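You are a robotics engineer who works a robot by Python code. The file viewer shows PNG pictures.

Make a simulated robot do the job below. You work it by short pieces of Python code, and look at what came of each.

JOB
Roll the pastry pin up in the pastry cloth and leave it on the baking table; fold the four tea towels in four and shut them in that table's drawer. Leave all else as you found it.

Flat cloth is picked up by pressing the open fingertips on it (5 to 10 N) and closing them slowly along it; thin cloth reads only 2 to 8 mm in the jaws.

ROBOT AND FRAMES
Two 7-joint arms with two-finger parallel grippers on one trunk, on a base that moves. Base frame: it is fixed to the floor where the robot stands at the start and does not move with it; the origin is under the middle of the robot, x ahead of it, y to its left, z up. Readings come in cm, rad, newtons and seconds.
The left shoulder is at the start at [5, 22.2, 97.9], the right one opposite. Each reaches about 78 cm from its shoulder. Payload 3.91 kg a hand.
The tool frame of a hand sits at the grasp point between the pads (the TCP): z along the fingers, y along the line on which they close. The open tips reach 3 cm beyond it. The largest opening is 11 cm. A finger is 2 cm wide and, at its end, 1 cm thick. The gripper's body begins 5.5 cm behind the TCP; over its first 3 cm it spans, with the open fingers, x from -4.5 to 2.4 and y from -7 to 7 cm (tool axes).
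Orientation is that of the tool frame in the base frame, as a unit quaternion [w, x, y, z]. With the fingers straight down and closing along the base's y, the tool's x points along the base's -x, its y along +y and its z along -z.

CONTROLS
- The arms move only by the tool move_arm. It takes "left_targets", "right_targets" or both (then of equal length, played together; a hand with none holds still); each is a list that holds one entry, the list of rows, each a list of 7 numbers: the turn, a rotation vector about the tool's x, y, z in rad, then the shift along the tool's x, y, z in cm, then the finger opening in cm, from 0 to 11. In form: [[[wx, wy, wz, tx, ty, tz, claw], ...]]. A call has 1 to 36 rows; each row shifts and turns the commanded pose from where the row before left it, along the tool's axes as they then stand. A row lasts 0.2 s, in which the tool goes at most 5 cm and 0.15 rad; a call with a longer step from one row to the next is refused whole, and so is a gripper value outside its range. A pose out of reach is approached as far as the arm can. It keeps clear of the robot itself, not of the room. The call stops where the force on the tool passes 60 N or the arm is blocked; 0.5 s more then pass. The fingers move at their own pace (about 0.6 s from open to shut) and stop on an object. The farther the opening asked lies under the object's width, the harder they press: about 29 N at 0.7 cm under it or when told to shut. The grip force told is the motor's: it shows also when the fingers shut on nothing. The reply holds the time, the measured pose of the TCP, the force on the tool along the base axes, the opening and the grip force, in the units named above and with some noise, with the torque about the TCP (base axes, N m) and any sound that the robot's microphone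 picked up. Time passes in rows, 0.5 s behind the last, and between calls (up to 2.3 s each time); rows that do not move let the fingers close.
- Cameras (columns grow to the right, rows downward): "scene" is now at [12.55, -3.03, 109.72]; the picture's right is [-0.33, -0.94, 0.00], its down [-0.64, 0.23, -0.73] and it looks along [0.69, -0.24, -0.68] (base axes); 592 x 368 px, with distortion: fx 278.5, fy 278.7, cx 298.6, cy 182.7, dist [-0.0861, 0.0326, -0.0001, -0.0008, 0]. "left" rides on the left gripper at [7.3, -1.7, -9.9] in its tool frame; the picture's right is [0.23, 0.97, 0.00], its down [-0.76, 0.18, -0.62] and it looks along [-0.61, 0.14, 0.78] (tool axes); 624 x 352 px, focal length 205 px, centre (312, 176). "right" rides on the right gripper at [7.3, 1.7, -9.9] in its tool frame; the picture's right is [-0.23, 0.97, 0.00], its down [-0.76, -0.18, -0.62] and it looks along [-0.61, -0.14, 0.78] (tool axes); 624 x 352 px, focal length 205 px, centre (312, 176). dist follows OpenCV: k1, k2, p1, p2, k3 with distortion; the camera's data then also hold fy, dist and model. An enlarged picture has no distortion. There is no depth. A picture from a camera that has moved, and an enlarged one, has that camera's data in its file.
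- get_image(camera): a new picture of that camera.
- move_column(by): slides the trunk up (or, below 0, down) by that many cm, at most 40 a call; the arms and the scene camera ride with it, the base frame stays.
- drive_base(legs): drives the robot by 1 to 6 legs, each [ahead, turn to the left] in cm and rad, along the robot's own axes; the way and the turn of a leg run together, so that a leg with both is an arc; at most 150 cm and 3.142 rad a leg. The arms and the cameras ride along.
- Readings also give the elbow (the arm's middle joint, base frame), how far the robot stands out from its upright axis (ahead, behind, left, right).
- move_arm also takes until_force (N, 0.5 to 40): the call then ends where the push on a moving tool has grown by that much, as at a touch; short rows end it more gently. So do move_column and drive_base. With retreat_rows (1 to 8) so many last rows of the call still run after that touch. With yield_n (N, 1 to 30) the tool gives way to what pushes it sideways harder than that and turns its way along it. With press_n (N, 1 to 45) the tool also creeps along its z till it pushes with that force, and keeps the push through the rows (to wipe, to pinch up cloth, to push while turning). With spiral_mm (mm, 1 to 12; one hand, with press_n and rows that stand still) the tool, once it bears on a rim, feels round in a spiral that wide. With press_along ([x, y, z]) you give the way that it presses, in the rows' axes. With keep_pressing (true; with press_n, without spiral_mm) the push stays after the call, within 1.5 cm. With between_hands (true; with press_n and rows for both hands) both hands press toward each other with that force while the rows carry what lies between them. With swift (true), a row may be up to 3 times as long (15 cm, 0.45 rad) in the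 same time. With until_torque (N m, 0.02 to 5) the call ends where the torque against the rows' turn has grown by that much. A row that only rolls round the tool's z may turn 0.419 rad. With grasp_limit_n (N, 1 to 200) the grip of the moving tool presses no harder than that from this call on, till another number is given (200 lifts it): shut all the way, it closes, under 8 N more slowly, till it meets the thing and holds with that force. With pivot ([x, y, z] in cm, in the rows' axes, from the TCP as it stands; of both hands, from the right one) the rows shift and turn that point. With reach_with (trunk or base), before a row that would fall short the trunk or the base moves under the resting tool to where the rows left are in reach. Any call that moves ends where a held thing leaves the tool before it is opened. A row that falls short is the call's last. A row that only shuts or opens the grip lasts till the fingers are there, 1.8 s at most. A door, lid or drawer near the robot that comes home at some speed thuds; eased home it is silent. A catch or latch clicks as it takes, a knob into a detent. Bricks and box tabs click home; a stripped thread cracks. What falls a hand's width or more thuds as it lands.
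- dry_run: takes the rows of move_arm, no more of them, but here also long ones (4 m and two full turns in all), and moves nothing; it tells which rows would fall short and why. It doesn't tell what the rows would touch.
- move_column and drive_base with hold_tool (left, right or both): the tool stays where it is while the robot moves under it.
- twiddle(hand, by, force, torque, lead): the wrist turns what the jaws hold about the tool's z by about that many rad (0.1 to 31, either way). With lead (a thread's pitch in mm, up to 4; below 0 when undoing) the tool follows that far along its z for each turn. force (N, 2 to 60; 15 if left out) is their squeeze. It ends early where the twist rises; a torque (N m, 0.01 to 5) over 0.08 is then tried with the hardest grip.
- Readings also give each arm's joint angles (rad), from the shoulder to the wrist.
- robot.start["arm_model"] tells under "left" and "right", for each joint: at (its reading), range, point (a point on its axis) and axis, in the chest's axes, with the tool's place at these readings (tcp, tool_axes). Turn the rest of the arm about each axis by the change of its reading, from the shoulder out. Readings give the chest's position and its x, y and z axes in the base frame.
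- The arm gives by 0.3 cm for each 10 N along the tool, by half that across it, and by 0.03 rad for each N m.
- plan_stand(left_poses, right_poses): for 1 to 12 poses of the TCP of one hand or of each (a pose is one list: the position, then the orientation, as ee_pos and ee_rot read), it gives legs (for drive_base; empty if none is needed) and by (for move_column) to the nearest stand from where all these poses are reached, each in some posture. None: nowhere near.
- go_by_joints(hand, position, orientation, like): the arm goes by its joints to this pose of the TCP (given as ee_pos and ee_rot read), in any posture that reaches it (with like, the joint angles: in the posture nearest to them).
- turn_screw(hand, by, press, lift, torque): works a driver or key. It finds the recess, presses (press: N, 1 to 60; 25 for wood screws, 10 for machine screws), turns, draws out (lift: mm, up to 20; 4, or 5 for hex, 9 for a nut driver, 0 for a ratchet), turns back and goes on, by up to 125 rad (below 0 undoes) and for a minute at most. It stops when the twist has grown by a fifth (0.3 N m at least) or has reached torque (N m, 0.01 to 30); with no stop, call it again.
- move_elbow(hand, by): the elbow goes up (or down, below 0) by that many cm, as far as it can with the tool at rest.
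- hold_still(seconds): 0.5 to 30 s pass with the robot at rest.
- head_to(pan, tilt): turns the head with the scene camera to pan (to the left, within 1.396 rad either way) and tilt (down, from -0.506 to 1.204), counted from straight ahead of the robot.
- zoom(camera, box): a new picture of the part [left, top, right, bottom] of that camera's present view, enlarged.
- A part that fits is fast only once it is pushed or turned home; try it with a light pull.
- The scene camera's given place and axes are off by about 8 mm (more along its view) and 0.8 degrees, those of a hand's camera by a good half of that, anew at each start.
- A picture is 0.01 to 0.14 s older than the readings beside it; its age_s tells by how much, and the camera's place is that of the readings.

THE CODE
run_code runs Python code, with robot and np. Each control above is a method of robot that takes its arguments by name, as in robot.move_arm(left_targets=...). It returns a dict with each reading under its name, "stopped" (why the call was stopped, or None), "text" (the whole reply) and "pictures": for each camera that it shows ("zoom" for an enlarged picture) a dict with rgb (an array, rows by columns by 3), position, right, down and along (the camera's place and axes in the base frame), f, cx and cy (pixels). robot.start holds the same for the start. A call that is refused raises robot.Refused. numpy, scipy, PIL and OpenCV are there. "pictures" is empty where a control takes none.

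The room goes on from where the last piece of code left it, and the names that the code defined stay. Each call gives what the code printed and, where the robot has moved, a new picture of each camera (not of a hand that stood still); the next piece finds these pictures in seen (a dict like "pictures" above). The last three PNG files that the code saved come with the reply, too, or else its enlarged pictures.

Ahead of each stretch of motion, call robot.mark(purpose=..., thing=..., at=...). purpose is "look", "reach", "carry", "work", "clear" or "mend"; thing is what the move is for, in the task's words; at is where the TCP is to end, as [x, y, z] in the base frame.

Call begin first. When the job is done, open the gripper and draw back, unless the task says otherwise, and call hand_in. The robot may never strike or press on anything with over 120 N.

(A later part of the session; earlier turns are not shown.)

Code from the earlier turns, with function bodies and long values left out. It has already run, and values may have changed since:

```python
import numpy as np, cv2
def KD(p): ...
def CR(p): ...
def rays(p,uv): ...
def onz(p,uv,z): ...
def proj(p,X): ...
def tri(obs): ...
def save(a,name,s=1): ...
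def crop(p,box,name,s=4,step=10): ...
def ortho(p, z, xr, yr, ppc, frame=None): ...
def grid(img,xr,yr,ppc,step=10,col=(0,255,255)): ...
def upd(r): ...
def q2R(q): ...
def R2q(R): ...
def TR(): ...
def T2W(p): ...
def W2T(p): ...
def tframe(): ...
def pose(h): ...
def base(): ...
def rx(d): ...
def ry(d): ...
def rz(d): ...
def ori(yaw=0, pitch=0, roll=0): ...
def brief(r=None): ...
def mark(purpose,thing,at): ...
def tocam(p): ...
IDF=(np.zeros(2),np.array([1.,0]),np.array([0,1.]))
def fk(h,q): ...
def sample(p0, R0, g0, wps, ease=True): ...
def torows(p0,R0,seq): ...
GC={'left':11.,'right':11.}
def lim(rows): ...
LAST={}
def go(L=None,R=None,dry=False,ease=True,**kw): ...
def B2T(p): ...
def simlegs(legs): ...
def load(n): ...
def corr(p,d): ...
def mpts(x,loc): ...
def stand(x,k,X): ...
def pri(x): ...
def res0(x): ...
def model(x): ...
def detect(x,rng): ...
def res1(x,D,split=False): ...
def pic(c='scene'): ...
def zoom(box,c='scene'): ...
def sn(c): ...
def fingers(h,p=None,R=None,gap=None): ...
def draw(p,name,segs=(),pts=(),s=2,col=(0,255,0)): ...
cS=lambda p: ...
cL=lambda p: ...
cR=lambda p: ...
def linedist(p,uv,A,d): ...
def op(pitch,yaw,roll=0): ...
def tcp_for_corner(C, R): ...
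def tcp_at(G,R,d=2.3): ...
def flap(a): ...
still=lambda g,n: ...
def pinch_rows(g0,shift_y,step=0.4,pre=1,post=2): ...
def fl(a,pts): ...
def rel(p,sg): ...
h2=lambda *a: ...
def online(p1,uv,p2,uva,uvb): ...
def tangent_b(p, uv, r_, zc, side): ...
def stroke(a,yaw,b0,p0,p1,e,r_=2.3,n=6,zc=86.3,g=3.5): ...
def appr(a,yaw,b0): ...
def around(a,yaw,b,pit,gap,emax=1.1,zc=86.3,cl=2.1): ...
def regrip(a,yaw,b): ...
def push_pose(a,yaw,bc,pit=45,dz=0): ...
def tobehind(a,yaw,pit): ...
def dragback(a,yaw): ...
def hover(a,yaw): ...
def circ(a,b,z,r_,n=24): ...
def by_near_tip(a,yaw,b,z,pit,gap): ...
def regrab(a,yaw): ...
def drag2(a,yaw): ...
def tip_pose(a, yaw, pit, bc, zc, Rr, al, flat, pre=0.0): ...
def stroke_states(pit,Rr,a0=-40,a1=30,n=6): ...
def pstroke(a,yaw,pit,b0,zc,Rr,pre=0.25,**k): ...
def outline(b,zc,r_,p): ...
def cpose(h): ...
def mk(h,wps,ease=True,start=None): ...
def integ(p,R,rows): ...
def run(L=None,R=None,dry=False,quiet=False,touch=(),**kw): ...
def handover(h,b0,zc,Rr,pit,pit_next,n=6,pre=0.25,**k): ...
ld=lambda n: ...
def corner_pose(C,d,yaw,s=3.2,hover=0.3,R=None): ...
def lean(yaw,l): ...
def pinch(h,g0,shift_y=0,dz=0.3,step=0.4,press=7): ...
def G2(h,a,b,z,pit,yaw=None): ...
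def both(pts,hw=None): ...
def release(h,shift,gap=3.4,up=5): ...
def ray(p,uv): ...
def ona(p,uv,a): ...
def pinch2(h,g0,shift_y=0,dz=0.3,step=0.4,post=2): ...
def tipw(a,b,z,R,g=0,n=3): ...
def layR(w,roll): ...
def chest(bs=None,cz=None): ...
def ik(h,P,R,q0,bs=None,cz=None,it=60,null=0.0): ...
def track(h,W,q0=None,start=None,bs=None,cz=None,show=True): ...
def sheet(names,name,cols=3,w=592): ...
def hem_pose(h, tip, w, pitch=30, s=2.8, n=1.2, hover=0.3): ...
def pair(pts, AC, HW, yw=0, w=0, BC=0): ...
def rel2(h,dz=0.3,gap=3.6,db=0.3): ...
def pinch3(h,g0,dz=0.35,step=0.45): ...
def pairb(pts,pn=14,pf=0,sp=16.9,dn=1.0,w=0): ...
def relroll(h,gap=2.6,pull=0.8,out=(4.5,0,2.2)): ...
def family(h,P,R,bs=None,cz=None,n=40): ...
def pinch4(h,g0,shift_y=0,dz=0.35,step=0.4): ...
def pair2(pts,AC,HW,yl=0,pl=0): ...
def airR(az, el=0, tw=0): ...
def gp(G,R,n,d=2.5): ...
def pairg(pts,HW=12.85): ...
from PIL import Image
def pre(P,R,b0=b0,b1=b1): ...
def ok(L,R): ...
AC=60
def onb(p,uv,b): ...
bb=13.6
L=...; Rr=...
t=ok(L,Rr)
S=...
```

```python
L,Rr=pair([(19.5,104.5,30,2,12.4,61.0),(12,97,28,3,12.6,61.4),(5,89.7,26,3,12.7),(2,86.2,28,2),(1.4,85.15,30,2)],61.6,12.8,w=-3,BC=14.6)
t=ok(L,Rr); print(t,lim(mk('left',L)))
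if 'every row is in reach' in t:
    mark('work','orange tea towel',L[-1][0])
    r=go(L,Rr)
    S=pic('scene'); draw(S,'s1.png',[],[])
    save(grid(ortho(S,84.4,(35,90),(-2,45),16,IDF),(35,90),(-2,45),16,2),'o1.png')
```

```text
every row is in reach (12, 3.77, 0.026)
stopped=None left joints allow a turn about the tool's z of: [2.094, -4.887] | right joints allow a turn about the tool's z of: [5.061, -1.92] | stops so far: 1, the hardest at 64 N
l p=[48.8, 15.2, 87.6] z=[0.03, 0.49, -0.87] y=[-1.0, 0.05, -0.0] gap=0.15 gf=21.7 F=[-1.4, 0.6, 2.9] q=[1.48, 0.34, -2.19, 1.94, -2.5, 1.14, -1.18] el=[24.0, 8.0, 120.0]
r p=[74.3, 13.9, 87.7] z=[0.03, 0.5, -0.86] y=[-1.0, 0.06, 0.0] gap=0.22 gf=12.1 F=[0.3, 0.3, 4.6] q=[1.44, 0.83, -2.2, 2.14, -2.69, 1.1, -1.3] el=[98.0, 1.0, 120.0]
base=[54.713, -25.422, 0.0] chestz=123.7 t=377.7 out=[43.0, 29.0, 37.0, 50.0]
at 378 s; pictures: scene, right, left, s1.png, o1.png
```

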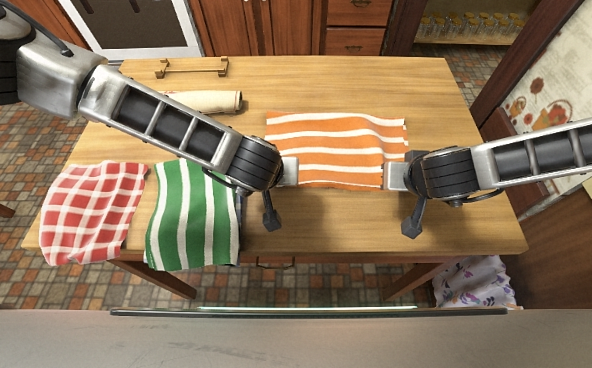

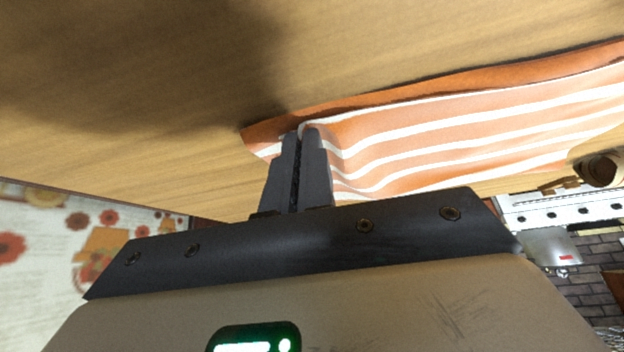

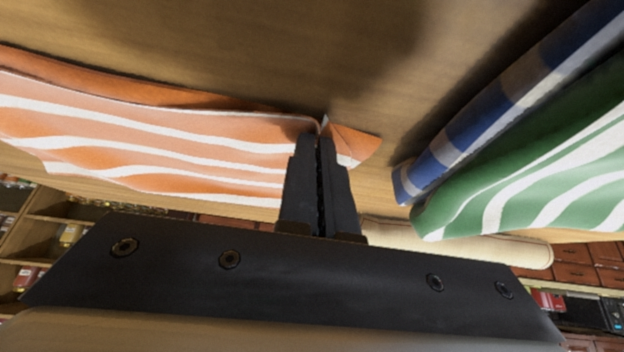

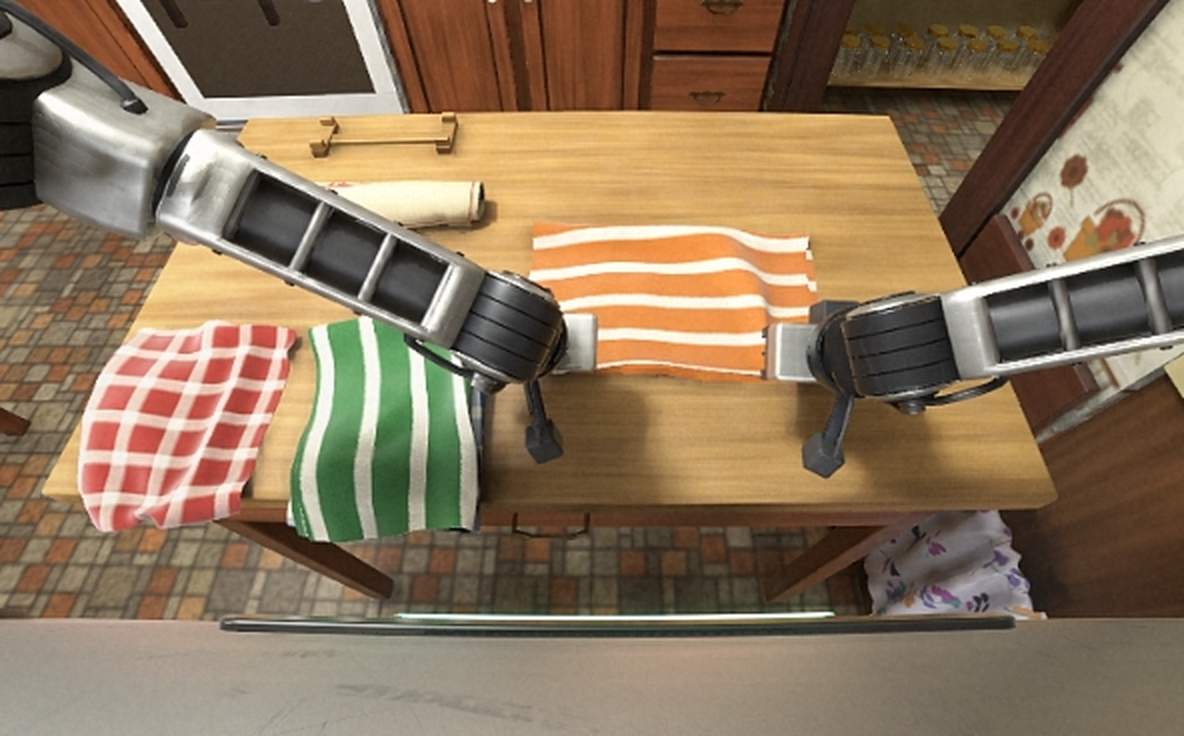

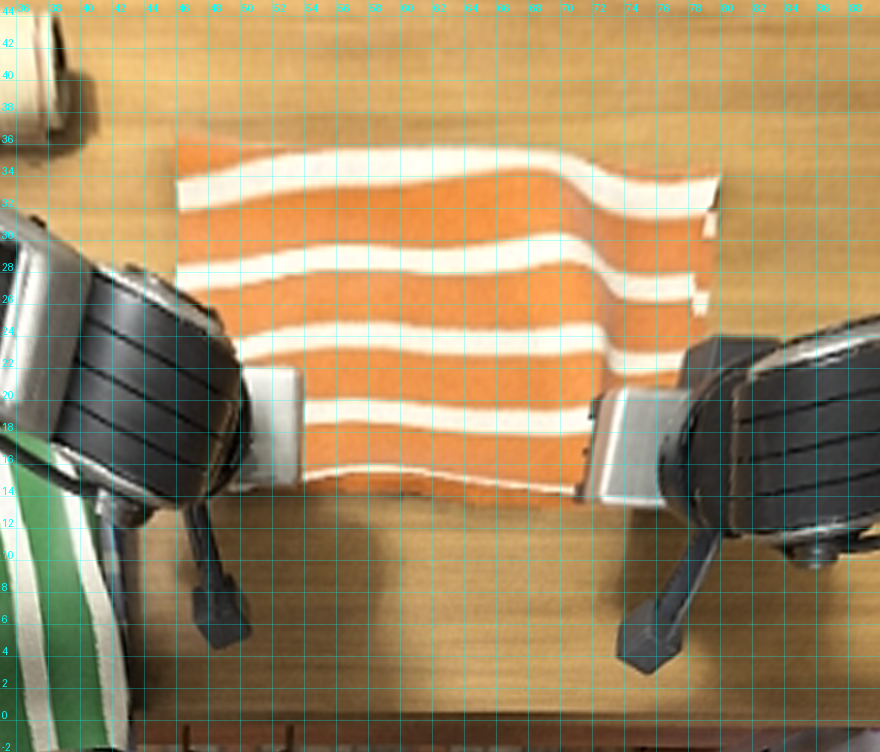

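```python
Z2=zoom((225,85,385,185),'right'); Z3=zoom((240,85,400,185),'left')
for n,z in(('z2',Z2),('z3',Z3)): Image.fromarray(z['rgb'].astype(np.uint8)).resize((936,528),Image.LANCZOS).save(n+'.png')
A=pic('left'); B=pic('right')
print(onz(A,(382,139),84.15),onz(B,(240,130),84.15), onz(A,(200,97),84.15), onz(A,(200,110),84.5), onz(B,(420,84),84.15), onz(B,(420,97),84.5))
```

```text
[44.68181502 15.51567416 84.15      ] [78.16772426 13.36709333 84.15      ] [55.60532937 14.75423807 84.15      ] [55.7401045  15.45835372 84.5       ] [66.78277327 13.65056139 84.15      ] [66.73555665 14.36146982 84.5       ]
at 378 s; pictures: z2.png, z3.png
```

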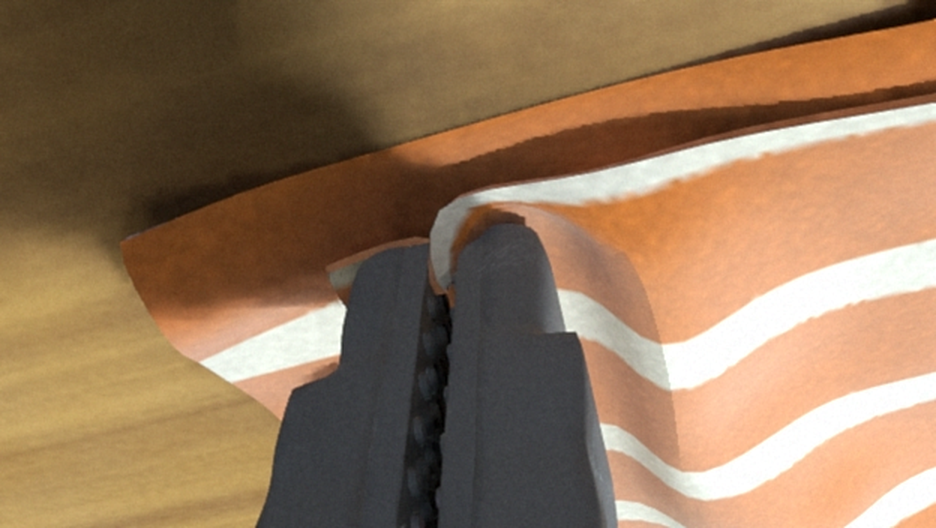

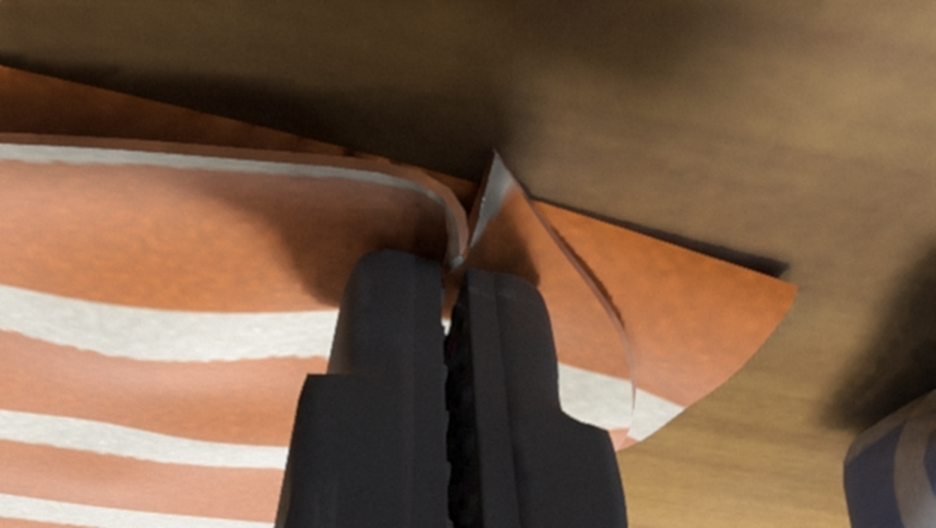

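```python
def rel3(h,sh,dz=0.25,gap=3.6):
    p,R=pose(h); out=R[:,1]*(1 if h=='left' else -1); out[2]=0
    p1=p+np.array(sh)+[0,0,-dz]
    return [(p1,R,0,2),(p1+out*(gap/2-0.1),R,gap,4),(p1+out*(gap/2-0.1)+[0,-0.3,3],R,gap,2)]
WL=rel3('left',[-0.9,0.3,0]); WR=rel3('right',[0.7,-0.5,0])
Rf=rz(-3)@op(14,0); Rn=rz(-3)@op(24,0)
WL+=[(np.array([51,21,96.]),rz(-3)@op(22,0),5,4),(np.array([61,29,95.]),Rf,6.4,4)]
WR+=[(np.array([79,11,96.]),rz(-3)@op(27,0),5,4),(np.array([78,9,99.]),Rn,7,4)]
t=ok(WL,WR); print(t,lim(mk('left',WL)),lim(mk('right',WR)))
q,_=track('left',WL); track('right',WR)
track('left',[tipw(62.5,32.4,84.4,Rf,6.4,3)],q,(WL[-1][0],Rf))
```

```text
every row is in reach (16, 3.87, 0.044) (16, 1.87, 0.019)
2 [ 1.48  0.36 -2.2   1.95 -2.51  1.13 -1.18] 0.0 0.0 [ 24.   8. 120.]
6 [ 1.49  0.41 -2.22  1.97 -2.54  1.11 -1.19] 0.0 0.0 [ 22.   7. 120.]
8 [ 1.56  0.44 -2.2   2.05 -2.47  1.14 -1.21] 0.0 0.0 [ 21.   7. 122.]
12 [ 1.7   0.3  -2.06  1.78 -1.97  1.08 -1.55] 0.0 0.0 [ 25.   9. 126.]
16 [ 1.54 -0.12 -1.93  0.96 -1.62  1.14 -2.06] 0.0 0.0 [ 38.   9. 122.]
2 [ 1.44  0.86 -2.22  2.16 -2.73  1.09 -1.3 ] 0.0 0.0 [ 98.   0. 120.]
6 [ 1.45  0.92 -2.24  2.16 -2.74  1.05 -1.33] 0.0 0.0 [100.  -1. 120.]
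8 [ 1.53  0.96 -2.23  2.24 -2.67  1.09 -1.37] 0.0 0.0 [100.  -2. 122.]
12 [ 1.74  1.14 -2.24  2.4  -2.44  1.12 -1.57] 0.0 0.0 [103.  -6. 125.]
16 [ 1.83  1.16 -2.21  2.48 -2.27  1.2  -1.6 ] 0.0 0.0 [104.  -7. 126.]
3 [ 1.21 -0.37 -1.57  0.32 -1.98  1.11 -2.4 ] 0.2 0.0 [ 45.   5. 114.]
at 378 s; pictures: scene
```

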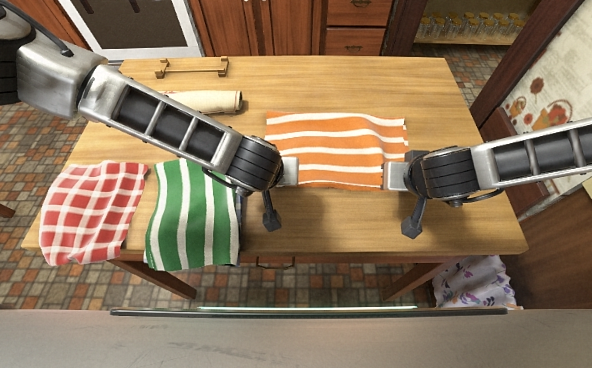

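```python
WL=rel3('left',[-0.9,0.3,0]); WR=rel3('right',[0.7,-0.5,0])
Rf=rz(-3)@op(3,0); Rn=rz(-3)@op(18,0)
WR+=[(np.array([74,20,96.]),rz(-3)@op(18,0),5,4),(np.array([65,30,96.]),Rf,6.4,4)]
WL+=[(np.array([46.5,13,96.]),rz(-3)@op(24,0),5,4),(np.array([47,12,99.]),Rn,7,4)]
t=ok(WL,WR); print(t,lim(mk('left',WL)),lim(mk('right',WR)))
track('left',WL); q,_=track('right',WR)
track('right',[tipw(62.5,32.4,84.4,Rf,6.4,3)],q,(WR[-1][0],Rf))
if 'every row is in reach' in t:
    mark('clear','orange tea towel',WR[-1][0])
    r=go(WL,WR)
    S=pic('scene'); draw(S,'s1.png',[],[])
    save(grid(ortho(S,84.4,(35,90),(-2,45),16,IDF),(35,90),(-2,45),16,2),'o1.png')
```

```text
every row is in reach (16, 1.88, 0.032) (16, 4.07, 0.078)
2 [ 1.48  0.36 -2.2   1.95 -2.51  1.13 -1.18] 0.0 0.0 [ 24.   8. 120.]
6 [ 1.49  0.41 -2.22  1.97 -2.54  1.11 -1.19] 0.0 0.0 [ 22.   7. 120.]
8 [ 1.56  0.44 -2.2   2.05 -2.47  1.14 -1.21] 0.0 0.0 [ 21.   7. 122.]
12 [ 1.71  0.47 -2.11  2.18 -2.2   1.19 -1.29] 0.0 0.0 [ 20.   7. 127.]
16 [ 1.79  0.48 -2.04  2.18 -1.96  1.19 -1.4 ] 0.0 0.0 [ 20.   7. 129.]
2 [ 1.44  0.86 -2.22  2.16 -2.73  1.09 -1.3 ] 0.0 0.0 [ 98.   0. 120.]
6 [ 1.45  0.92 -2.24  2.16 -2.74  1.05 -1.33] 0.0 0.0 [100.  -1. 120.]
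8 [ 1.53  0.96 -2.23  2.24 -2.67  1.09 -1.37] 0.0 0.0 [100.  -2. 122.]
12 [ 1.75  0.78 -2.13  1.97 -1.96  1.04 -1.77] 0.0 0.0 [ 97.   2. 127.]
16 [ 1.61  0.29 -1.97  1.14 -1.41  1.2  -2.26] 0.0 0.0 [ 84.   9. 124.]
3 [ 1.39  0.07 -1.98  0.72 -1.41  1.12 -2.42] 0.0 0.0 [ 77.   9. 118.]
stopped=None left joints allow a turn about the tool's z of: [1.745, -5.061] | right joints allow a turn about the tool's z of: [5.236, -0.698] | stops so far: 1, the hardest at 64 N
l p=[47.0, 12.0, 99.0] z=[0.02, 0.31, -0.95] y=[-1.0, 0.05, 0.0] gap=6.97 gf=0.1 F=[-1.7, -0.0, 1.3] q=[1.8, 0.48, -2.04, 2.18, -1.96, 1.19, -1.41] el=[20.0, 6.0, 129.0]
r p=[65.0, 30.0, 95.7] z=[-0.0, 0.04, -1.0] y=[-1.0, 0.05, 0.0] gap=6.36 gf=0.1 F=[0.8, -1.2, 0.1] q=[1.56, 0.29, -1.89, 1.11, -1.46, 1.26, -2.27] el=[84.0, 9.0, 123.0]
base=[54.713, -25.422, 0.0] chestz=123.4 t=381.3 out=[60.0, 29.0, 41.0, 36.0]
at 381 s; pictures: scene, right, left, s1.png, o1.png
```

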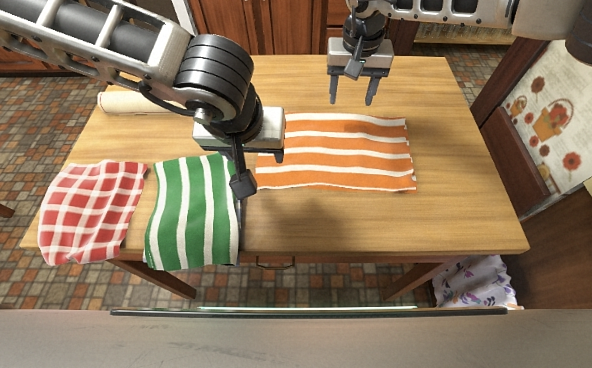

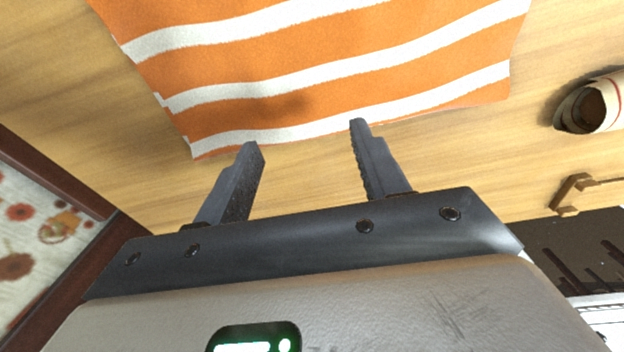

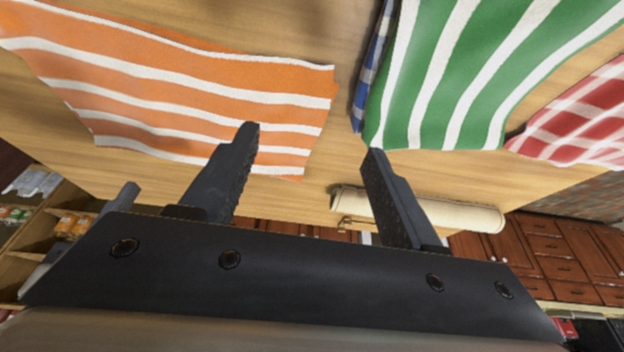

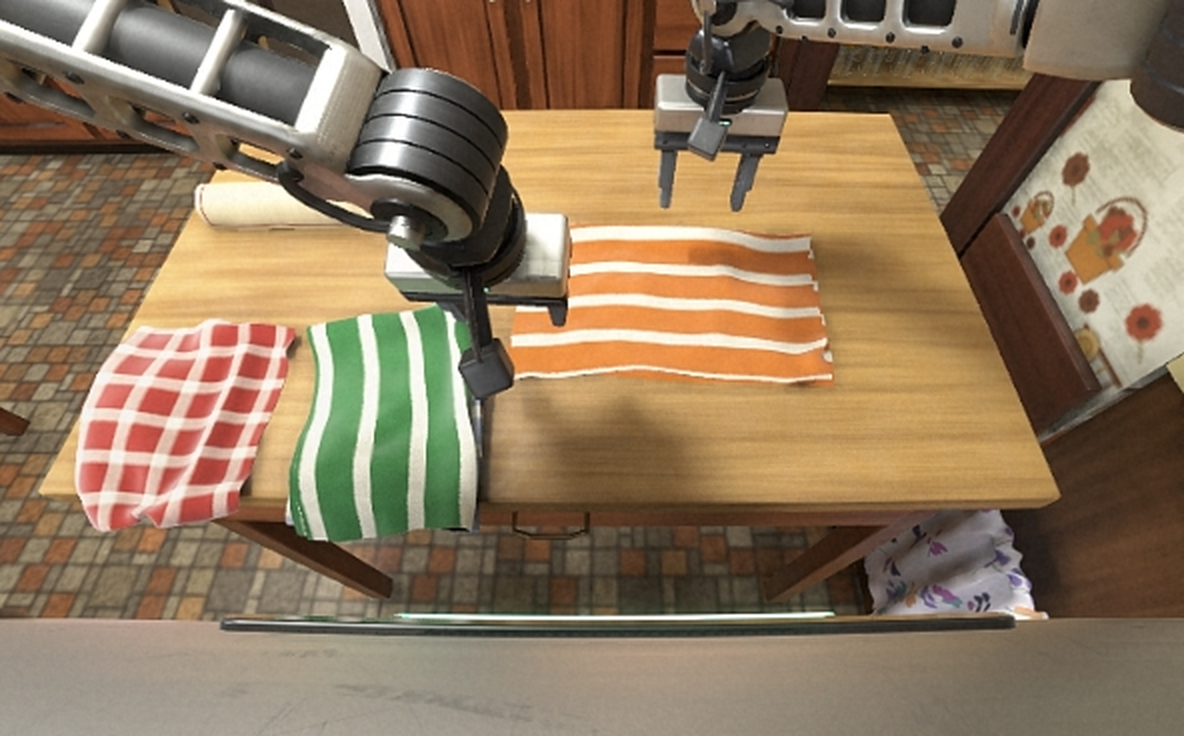

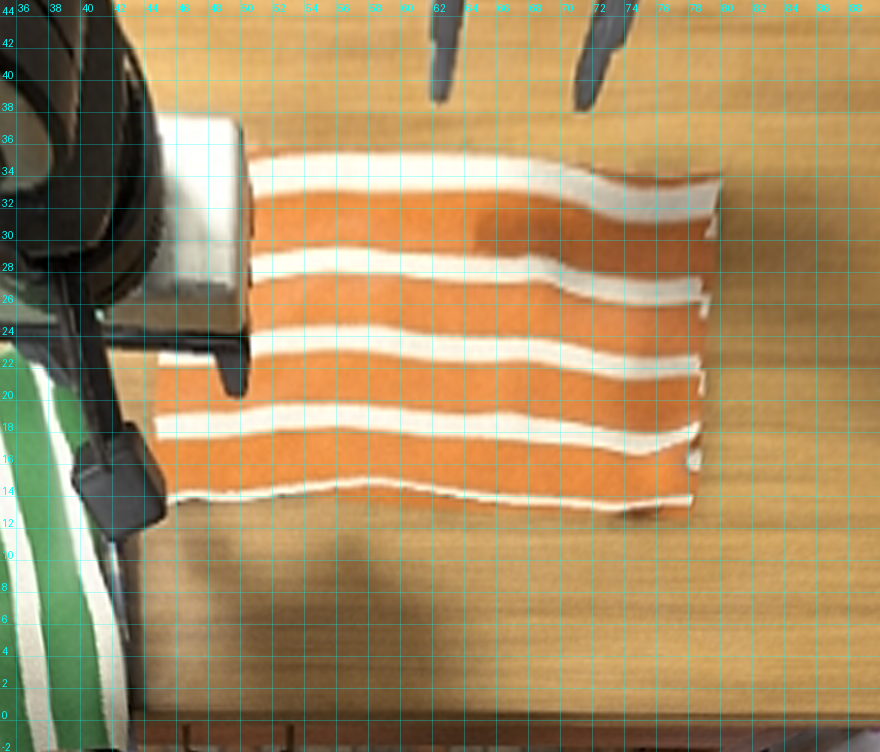

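```python
A=pic('left'); B=pic('right')
print('far-left',tri([(A,(303,180)),(B,(509,97))]))
print('far-right',tri([(A,(95,145)),(B,(193,158)),(S,(405.5,118))]))
print('near-left',onz(A,(335,66),84.3),'near-right',onz(S,(416,189),84.3))
save(grid(ortho(B,85.5,(40,84),(18,42),22,IDF),(40,84),(18,42),22,2),'o1.png')
save(grid(ortho(A,84.4,(40,84),(10,42),22,IDF),(40,84),(10,42),22,2),'o2.png')
```

```text
far-left (array([45.87236263, 35.1321391 , 85.03452523]), [0.2, 0.2])
far-right (array([79.53557341, 32.49107794, 85.49742506]), [0.01, 0.12, 0.12])
near-left [45.41949252 13.61576017 84.3       ] near-right [78.32659423 13.56177136 84.3       ]
at 381 s; pictures: o1.png, o2.png
```

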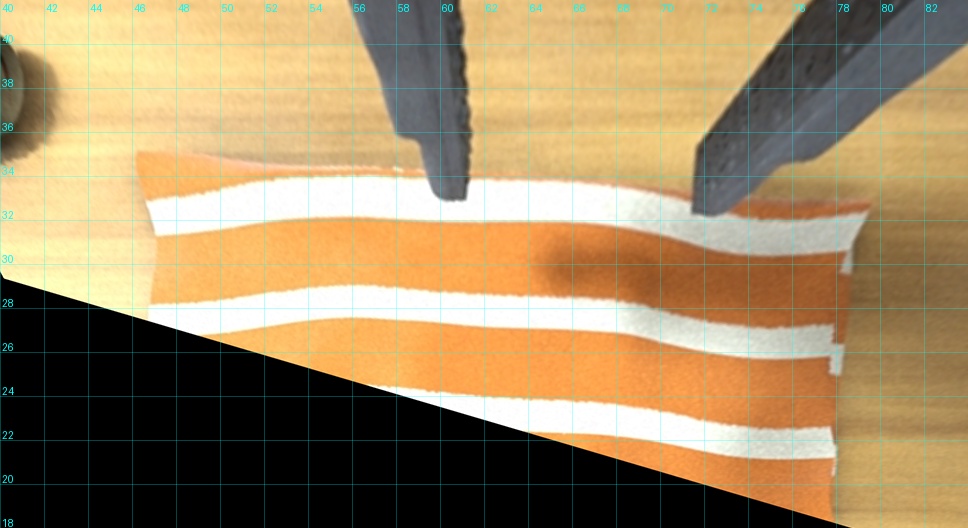

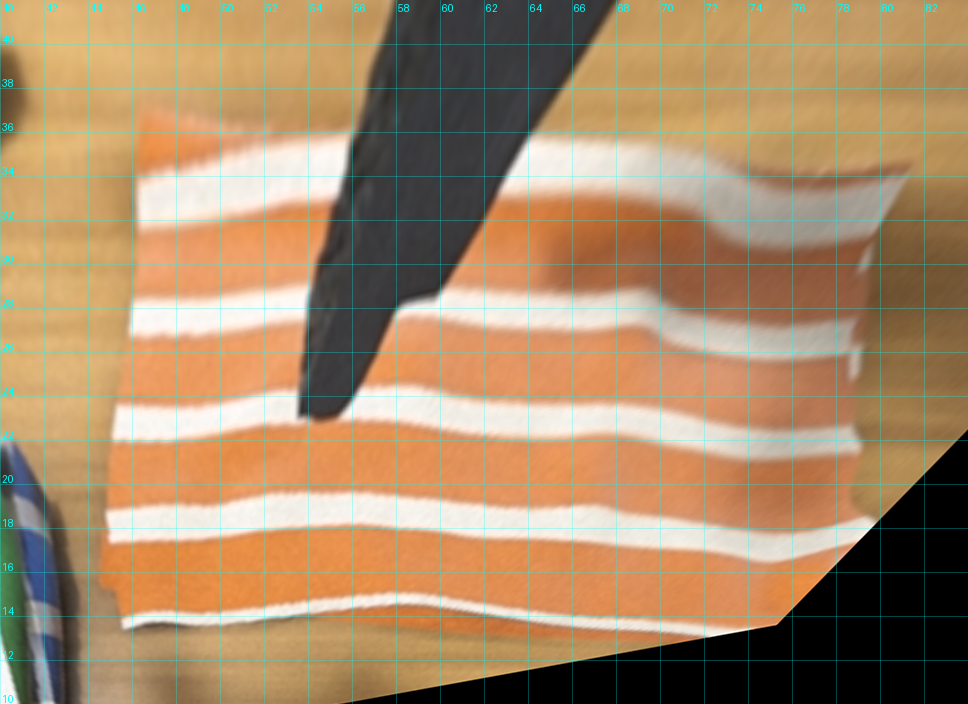

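```python
Rf=rz(-3)@op(2,0)
WR=[tipw(62.6,31.2,88,Rf,6.4,2),tipw(62.55,31.3,84.75,Rf,6.4,3)]
t=ok(None,WR); print(t)
if 'every row is in reach' in t:
    mark('reach','orange tea towel',WR[-1][0])
    r=go(None,WR)
    rb,dn=pinch3('right',6.4,step=0.4)
    if r['stopped'] is None:
        r=run(None,rb,press_n=9,press_along=dn)
```

```text
every row is in reach
stopped=None right joints allow a turn about the tool's z of: [5.411, -0.524] | stops so far: 1, the hardest at 64 N
l p=[47.0, 12.0, 98.9] z=[0.02, 0.31, -0.95] y=[-1.0, 0.05, 0.0] gap=6.97 gf=0.0 F=[-1.4, -1.4, 0.7] q=[1.8, 0.48, -2.04, 2.18, -1.96, 1.19, -1.41] el=[20.0, 6.0, 129.0]
r p=[62.6, 31.3, 87.8] z=[0.01, 0.04, -1.0] y=[-1.0, 0.05, -0.01] gap=6.36 gf=0.0 F=[2.0, -0.2, -0.3] q=[1.38, 0.1, -1.9, 0.8, -1.49, 1.17, -2.37] el=[78.0, 9.0, 117.0]
base=[54.713, -25.422, 0.0] chestz=123.4 t=382.7 out=[61.0, 29.0, 41.0, 31.0]
stopped=None right joints allow a turn about the tool's z of: [5.411, -0.524] | stops so far: 1, the hardest at 64 N
l p=[47.0, 11.9, 99.0] z=[0.02, 0.32, -0.95] y=[-1.0, 0.06, 0.0] gap=6.97 gf=0.1 F=[-0.9, -1.4, 0.4] q=[1.8, 0.48, -2.04, 2.18, -1.96, 1.19, -1.41] el=[20.0, 6.0, 129.0]
r p=[62.7, 31.3, 87.2] z=[0.01, 0.05, -1.0] y=[-1.0, 0.05, -0.0] gap=0.79 gf=4.9 F=[3.3, -1.9, 10.0] q=[1.37, 0.1, -1.9, 0.78, -1.5, 1.15, -2.39] el=[78.0, 9.0, 117.0]
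base=[54.713, -25.422, 0.0] chestz=123.4 t=393.9 out=[61.0, 29.0, 41.0, 31.0]
at 394 s; pictures: scene, right
```

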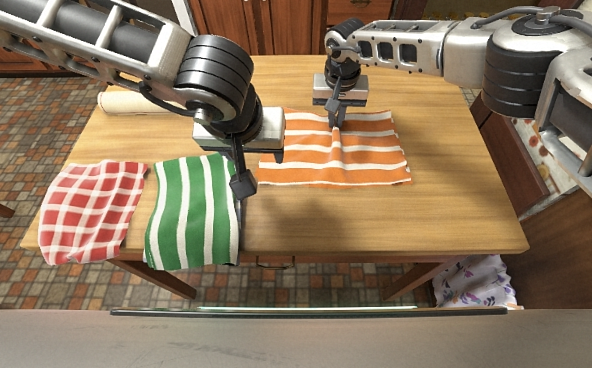

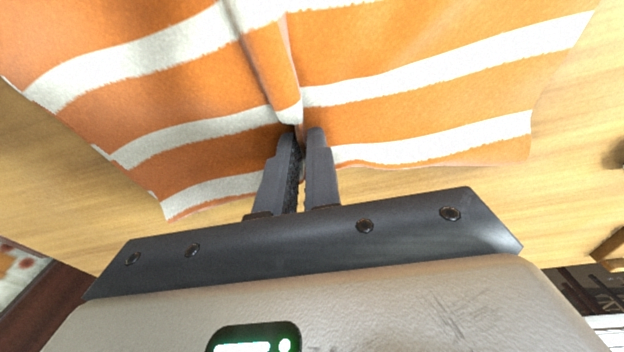

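```python
print(LAST['r']['text']); print(rb, GC)
Z2=zoom((240,70,370,190),'right'); Z1=zoom((300,90,380,150))
for n,z in(('z2',Z2),('z1',Z1)): Image.fromarray(z['rgb'].astype(np.uint8)).resize((z['rgb'].shape[1]*3//2,z['rgb'].shape[0]*3//2),Image.LANCZOS).save(n+'.png')
```

```text
time_s: 393.9
left_ee_pos: [86.6, -63.2, 98.99]
left_ee_rot: [0.134, -0.534, 0.83, 0.087]
left_contact_force: [-1.4, -1.0, 0.4]
left_mean force: [-1.33, -0.95, 0.27]
left_moment: [0.22, -0.21, 0.1]
left_finger_gap: 6.97
left_gripper_force: 0.1
left_joint angles: [1.796, 0.485, -2.044, 2.176, -1.957, 1.189, -1.414]
left_elbow: [59.6, -58.9, 128.6]
right_ee_pos: [108.28, -50.79, 87.25]
right_ee_rot: [0.021, -0.544, 0.839, 0.011]
right_contact_force: [2.4, -3.0, 10.0]
right_mean force: [1.31, -2.34, 8.95]
right_moment: [0.1, 0.11, -0.04]
right_finger_gap: 0.79
right_gripper_force: 4.9
right_joint angles: [1.37, 0.101, -1.899, 0.777, -1.501, 1.154, -2.386]
right_elbow: [114.4, -77.5, 116.8]
right joints allow a turn about the tool's z of: [5.411, -0.524]
trunk travel left (down, up): [-47.8, 0.5]
robot x, y, heading: [80.23, -100.77, 1.199]
stands out: [61.0, 29.0, 41.0, 31.0]
chest position: [80.35, -100.98, 123.42]
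chest axes: [[0.3603, 0.9328, 0.0012], [-0.9328, 0.3603, 0.0], [-0.0004, -0.0011, 1.0]]
head pan, tilt: [-0.002, 1.019]
stops so far: 1, the hardest at 64 N
[[0, 0, 0, 0.014808184271260431, 0.002873606376001883, 0.349674791863789, 6.4], [0, 0, 0, 0, 0, 0, 6.4], [0, 0, 0, 0, 0, 0, 6.0], [0, 0, 0, 0, 0, 0, 5.59], [0, 0, 0, 0, 0, 0, 5.19], [0, 0, 0, 0, 0, 0, 4.79], [0, 0, 0, 0, 0, 0, 4.38], [0, 0, 0, 0, 0, 0, 3.98], [0, 0, 0, 0, 0, 0, 3.58], [0, 0, 0, 0, 0, 0, 3.17], [0, 0, 0, 0, 0, 0, 2.77], [0, 0, 0, 0, 0, 0, 2.36], [0, 0, 0, 0, 0, 0, 1.96], [0, 0, 0, 0, 0, 0, 1.56], [0, 0, 0, 0, 0, 0, 1.15], [0, 0, 0, 0, 0, 0, 0.75], [0, 0, 0, 0, 0, 0, 0.0], [0, 0, 0, 0, 0, 0, 0.0]] {'left': 7.0, 'right': 0.0}
at 394 s; pictures: z2.png, z1.png
```

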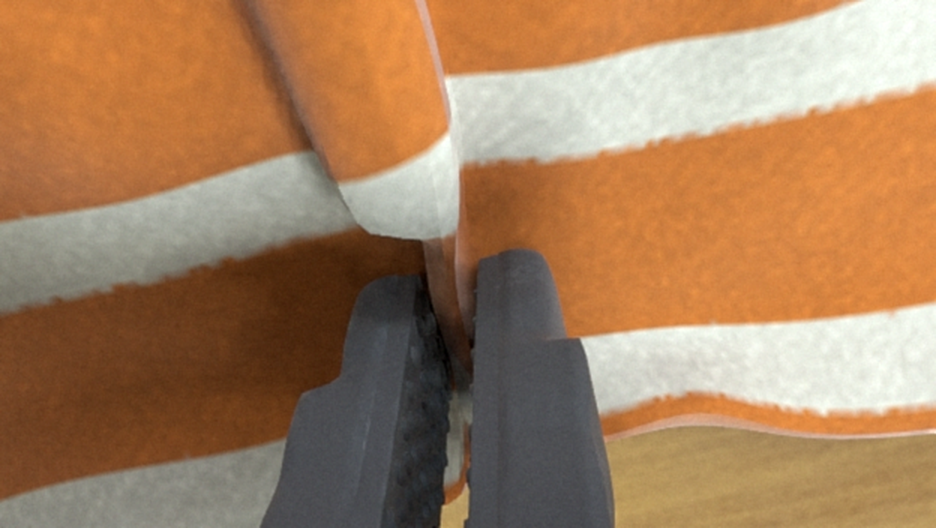

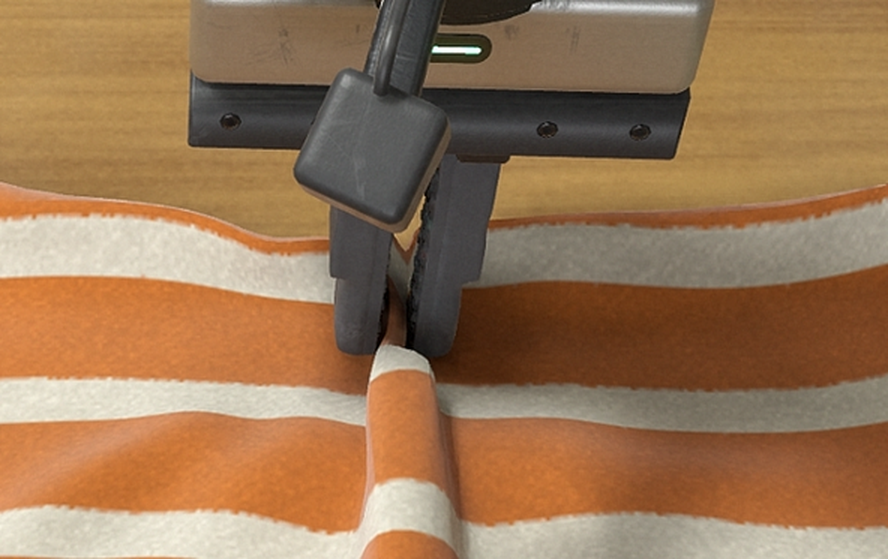

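```python
p,R=pose('right')
Rn=rz(-3)@op(18,0)
WR=[(p,R,0,2),(p+[0,-0.3,3],R,0,3),(p+[-0.05,-0.9,6.6],R,0,3)]
WL=[(np.array([52,11.5,98.5]),Rn,7,3),(np.array([58,12,96.]),Rn,7,3),(np.array([61,13,94.]),Rn,7,2)]
t=ok(WL,WR); print(t)
if 'every row is in reach' in t:
    mark('work','orange tea towel',WR[-1][0])
    r=go(WL,WR,grasp_limit_n=200)
    S=pic('scene'); draw(S,'s1.png',[],[])
```

```text
every row is in reach
stopped=None left joints allow a turn about the tool's z of: [1.745, -5.061] | right joints allow a turn about the tool's z of: [5.236, -0.698] | stops so far: 1, the hardest at 64 N
l p=[61.0, 13.0, 93.9] z=[0.01, 0.31, -0.95] y=[-1.0, 0.05, 0.0] gap=6.97 gf=0.0 F=[-3.6, -0.5, 2.1] q=[1.61, -0.0, -2.0, 1.72, -1.93, 1.2, -1.34] el=[35.0, 9.0, 124.0]
r p=[62.6, 30.3, 93.3] z=[0.01, 0.04, -1.0] y=[-1.0, 0.05, -0.0] gap=0.37 gf=28.2 F=[1.1, -2.3, 0.8] q=[1.5, 0.2, -1.88, 1.01, -1.49, 1.24, -2.27] el=[81.0, 9.0, 121.0]
base=[54.713, -25.422, 0.0] chestz=123.5 t=395.9 out=[60.0, 29.0, 29.0, 33.0]
at 396 s; pictures: scene, right, left, s1.png
```

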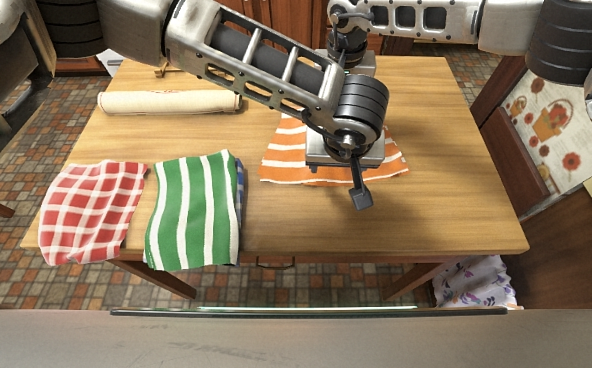

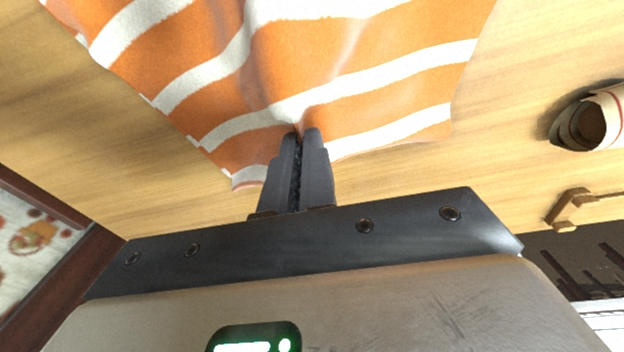

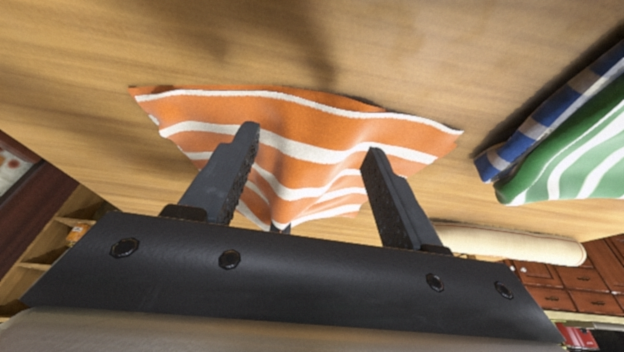

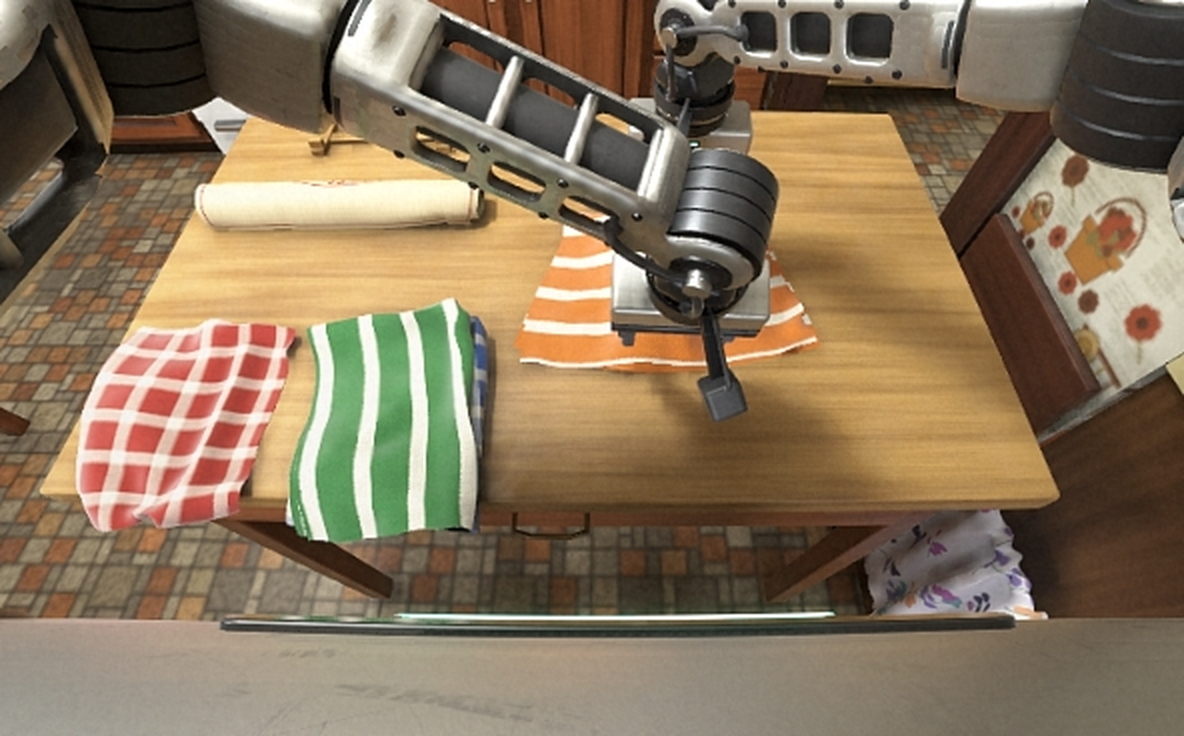

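```python
A=pic('left')
save(grid(ortho(A,84.3,(42,82),(8,28),24,IDF),(42,82),(8,28),24,2),'o2.png')
save(grid(ortho(S,84.3,(42,82),(8,28),24,IDF),(42,82),(8,28),24,2),'o1.png')
Z3=zoom((200,60,420,180),'left'); Image.fromarray(Z3['rgb'].astype(np.uint8)).resize((936,528),Image.LANCZOS).save('z3.png')
```

```text
at 396 s; pictures: o2.png, o1.png, z3.png
```

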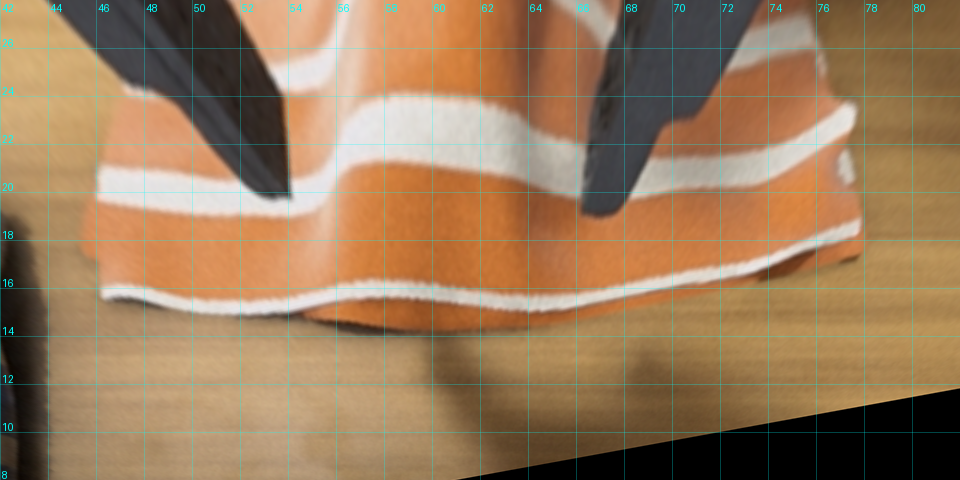

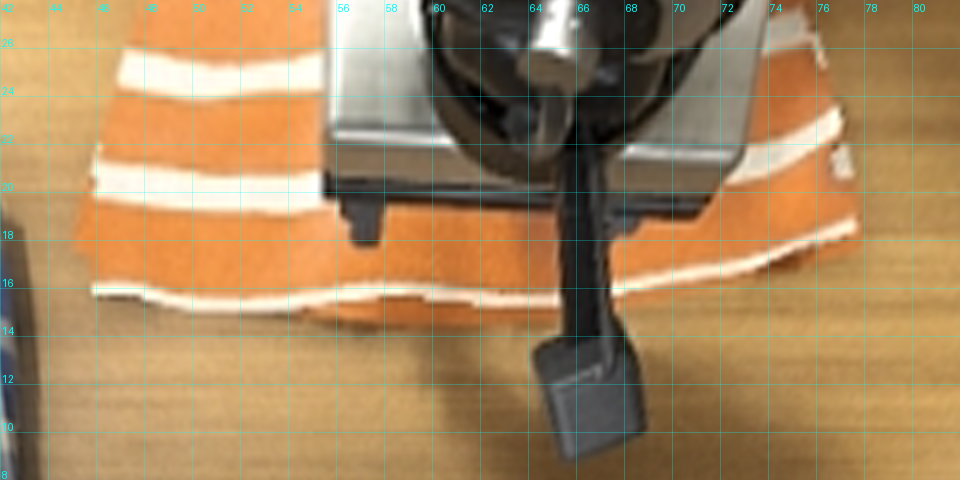

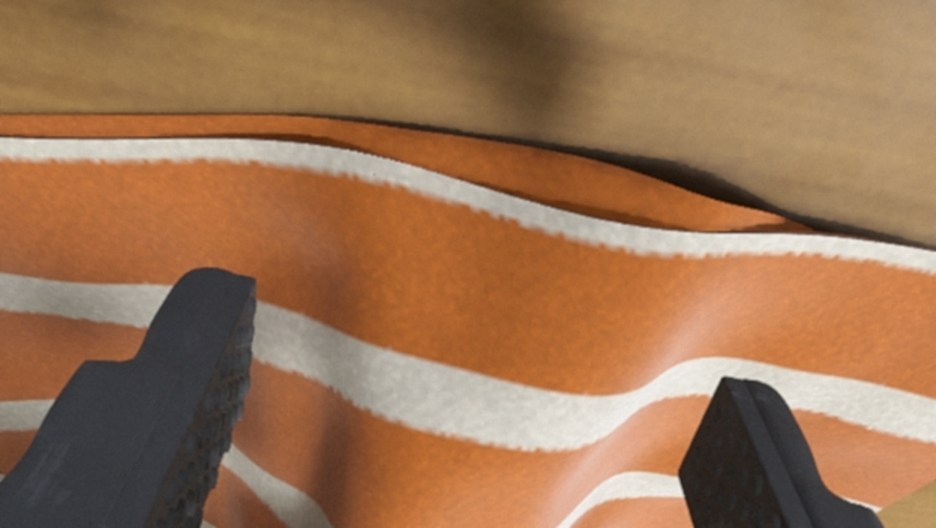

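```python
Rn=rz(-2)@op(18,0)
WL=[tipw(61.6,17.2,87.5,Rn,7,2),tipw(61.6,18.1,84.95,Rn,7,2)]
t=ok(WL,None); print(t)
if 'every row is in reach' in t:
    mark('reach','orange tea towel',WL[-1][0])
    r=go(WL,None)
    ra,dn=pinch3('left',7,step=0.4)
    if r['stopped'] is None:
        r=run(ra,None,press_n=9,press_along=dn,grasp_limit_n=200)
```

```text
every row is in reach
stopped=None left joints allow a turn about the tool's z of: [1.571, -5.061] | stops so far: 1, the hardest at 64 N
l p=[61.5, 17.2, 87.8] z=[0.01, 0.31, -0.95] y=[-1.0, 0.04, 0.0] gap=6.97 gf=0.1 F=[-2.1, -2.0, 1.8] q=[1.48, -0.06, -2.07, 1.46, -1.97, 1.08, -1.46] el=[36.0, 9.0, 120.0]
r p=[62.6, 30.4, 93.3] z=[0.01, 0.05, -1.0] y=[-1.0, 0.05, -0.0] gap=0.37 gf=28.2 F=[0.7, -2.4, 0.9] q=[1.5, 0.2, -1.88, 1.01, -1.49, 1.24, -2.27] el=[81.0, 9.0, 121.0]
base=[54.713, -25.422, 0.0] chestz=123.5 t=397.3 out=[60.0, 29.0, 29.0, 33.0]
stopped=None left joints allow a turn about the tool's z of: [1.571, -5.061] | stops so far: 1, the hardest at 64 N
l p=[61.5, 17.2, 87.5] z=[0.01, 0.31, -0.95] y=[-1.0, 0.03, 0.0] gap=0.84 gf=9.6 F=[-2.8, 0.2, 9.6] q=[1.47, -0.06, -2.07, 1.45, -1.99, 1.08, -1.45] el=[36.0, 9.0, 120.0]
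r p=[62.6, 30.3, 93.4] z=[0.01, 0.05, -1.0] y=[-1.0, 0.05, -0.0] gap=0.37 gf=28.8 F=[1.5, -2.1, 1.4] q=[1.5, 0.2, -1.88, 1.01, -1.49, 1.24, -2.28] el=[81.0, 9.0, 121.0]
base=[54.713, -25.422, 0.0] chestz=123.5 t=409.1 out=[60.0, 29.0, 29.0, 33.0]
at 409 s; pictures: scene, left
```

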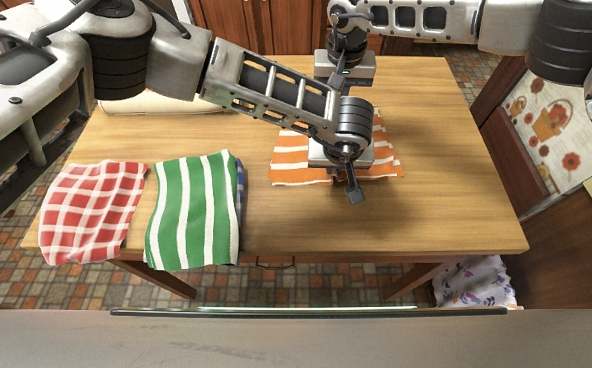

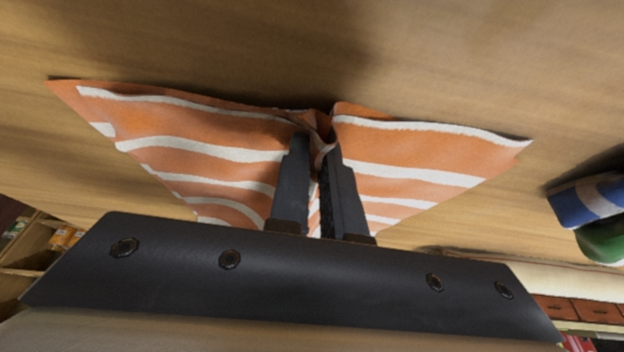

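```python
Z3=zoom((255,85,385,185),'left'); Image.fromarray(Z3['rgb'].astype(np.uint8)).resize((1248,704),Image.LANCZOS).save('z3.png')
Z1=zoom((265,140,415,200)); Image.fromarray(Z1['rgb'].astype(np.uint8)).resize((Z1['rgb'].shape[1]*2,Z1['rgb'].shape[0]*2),Image.LANCZOS).save('z1.png')
```

```text
at 409 s; pictures: z3.png, z1.png
```

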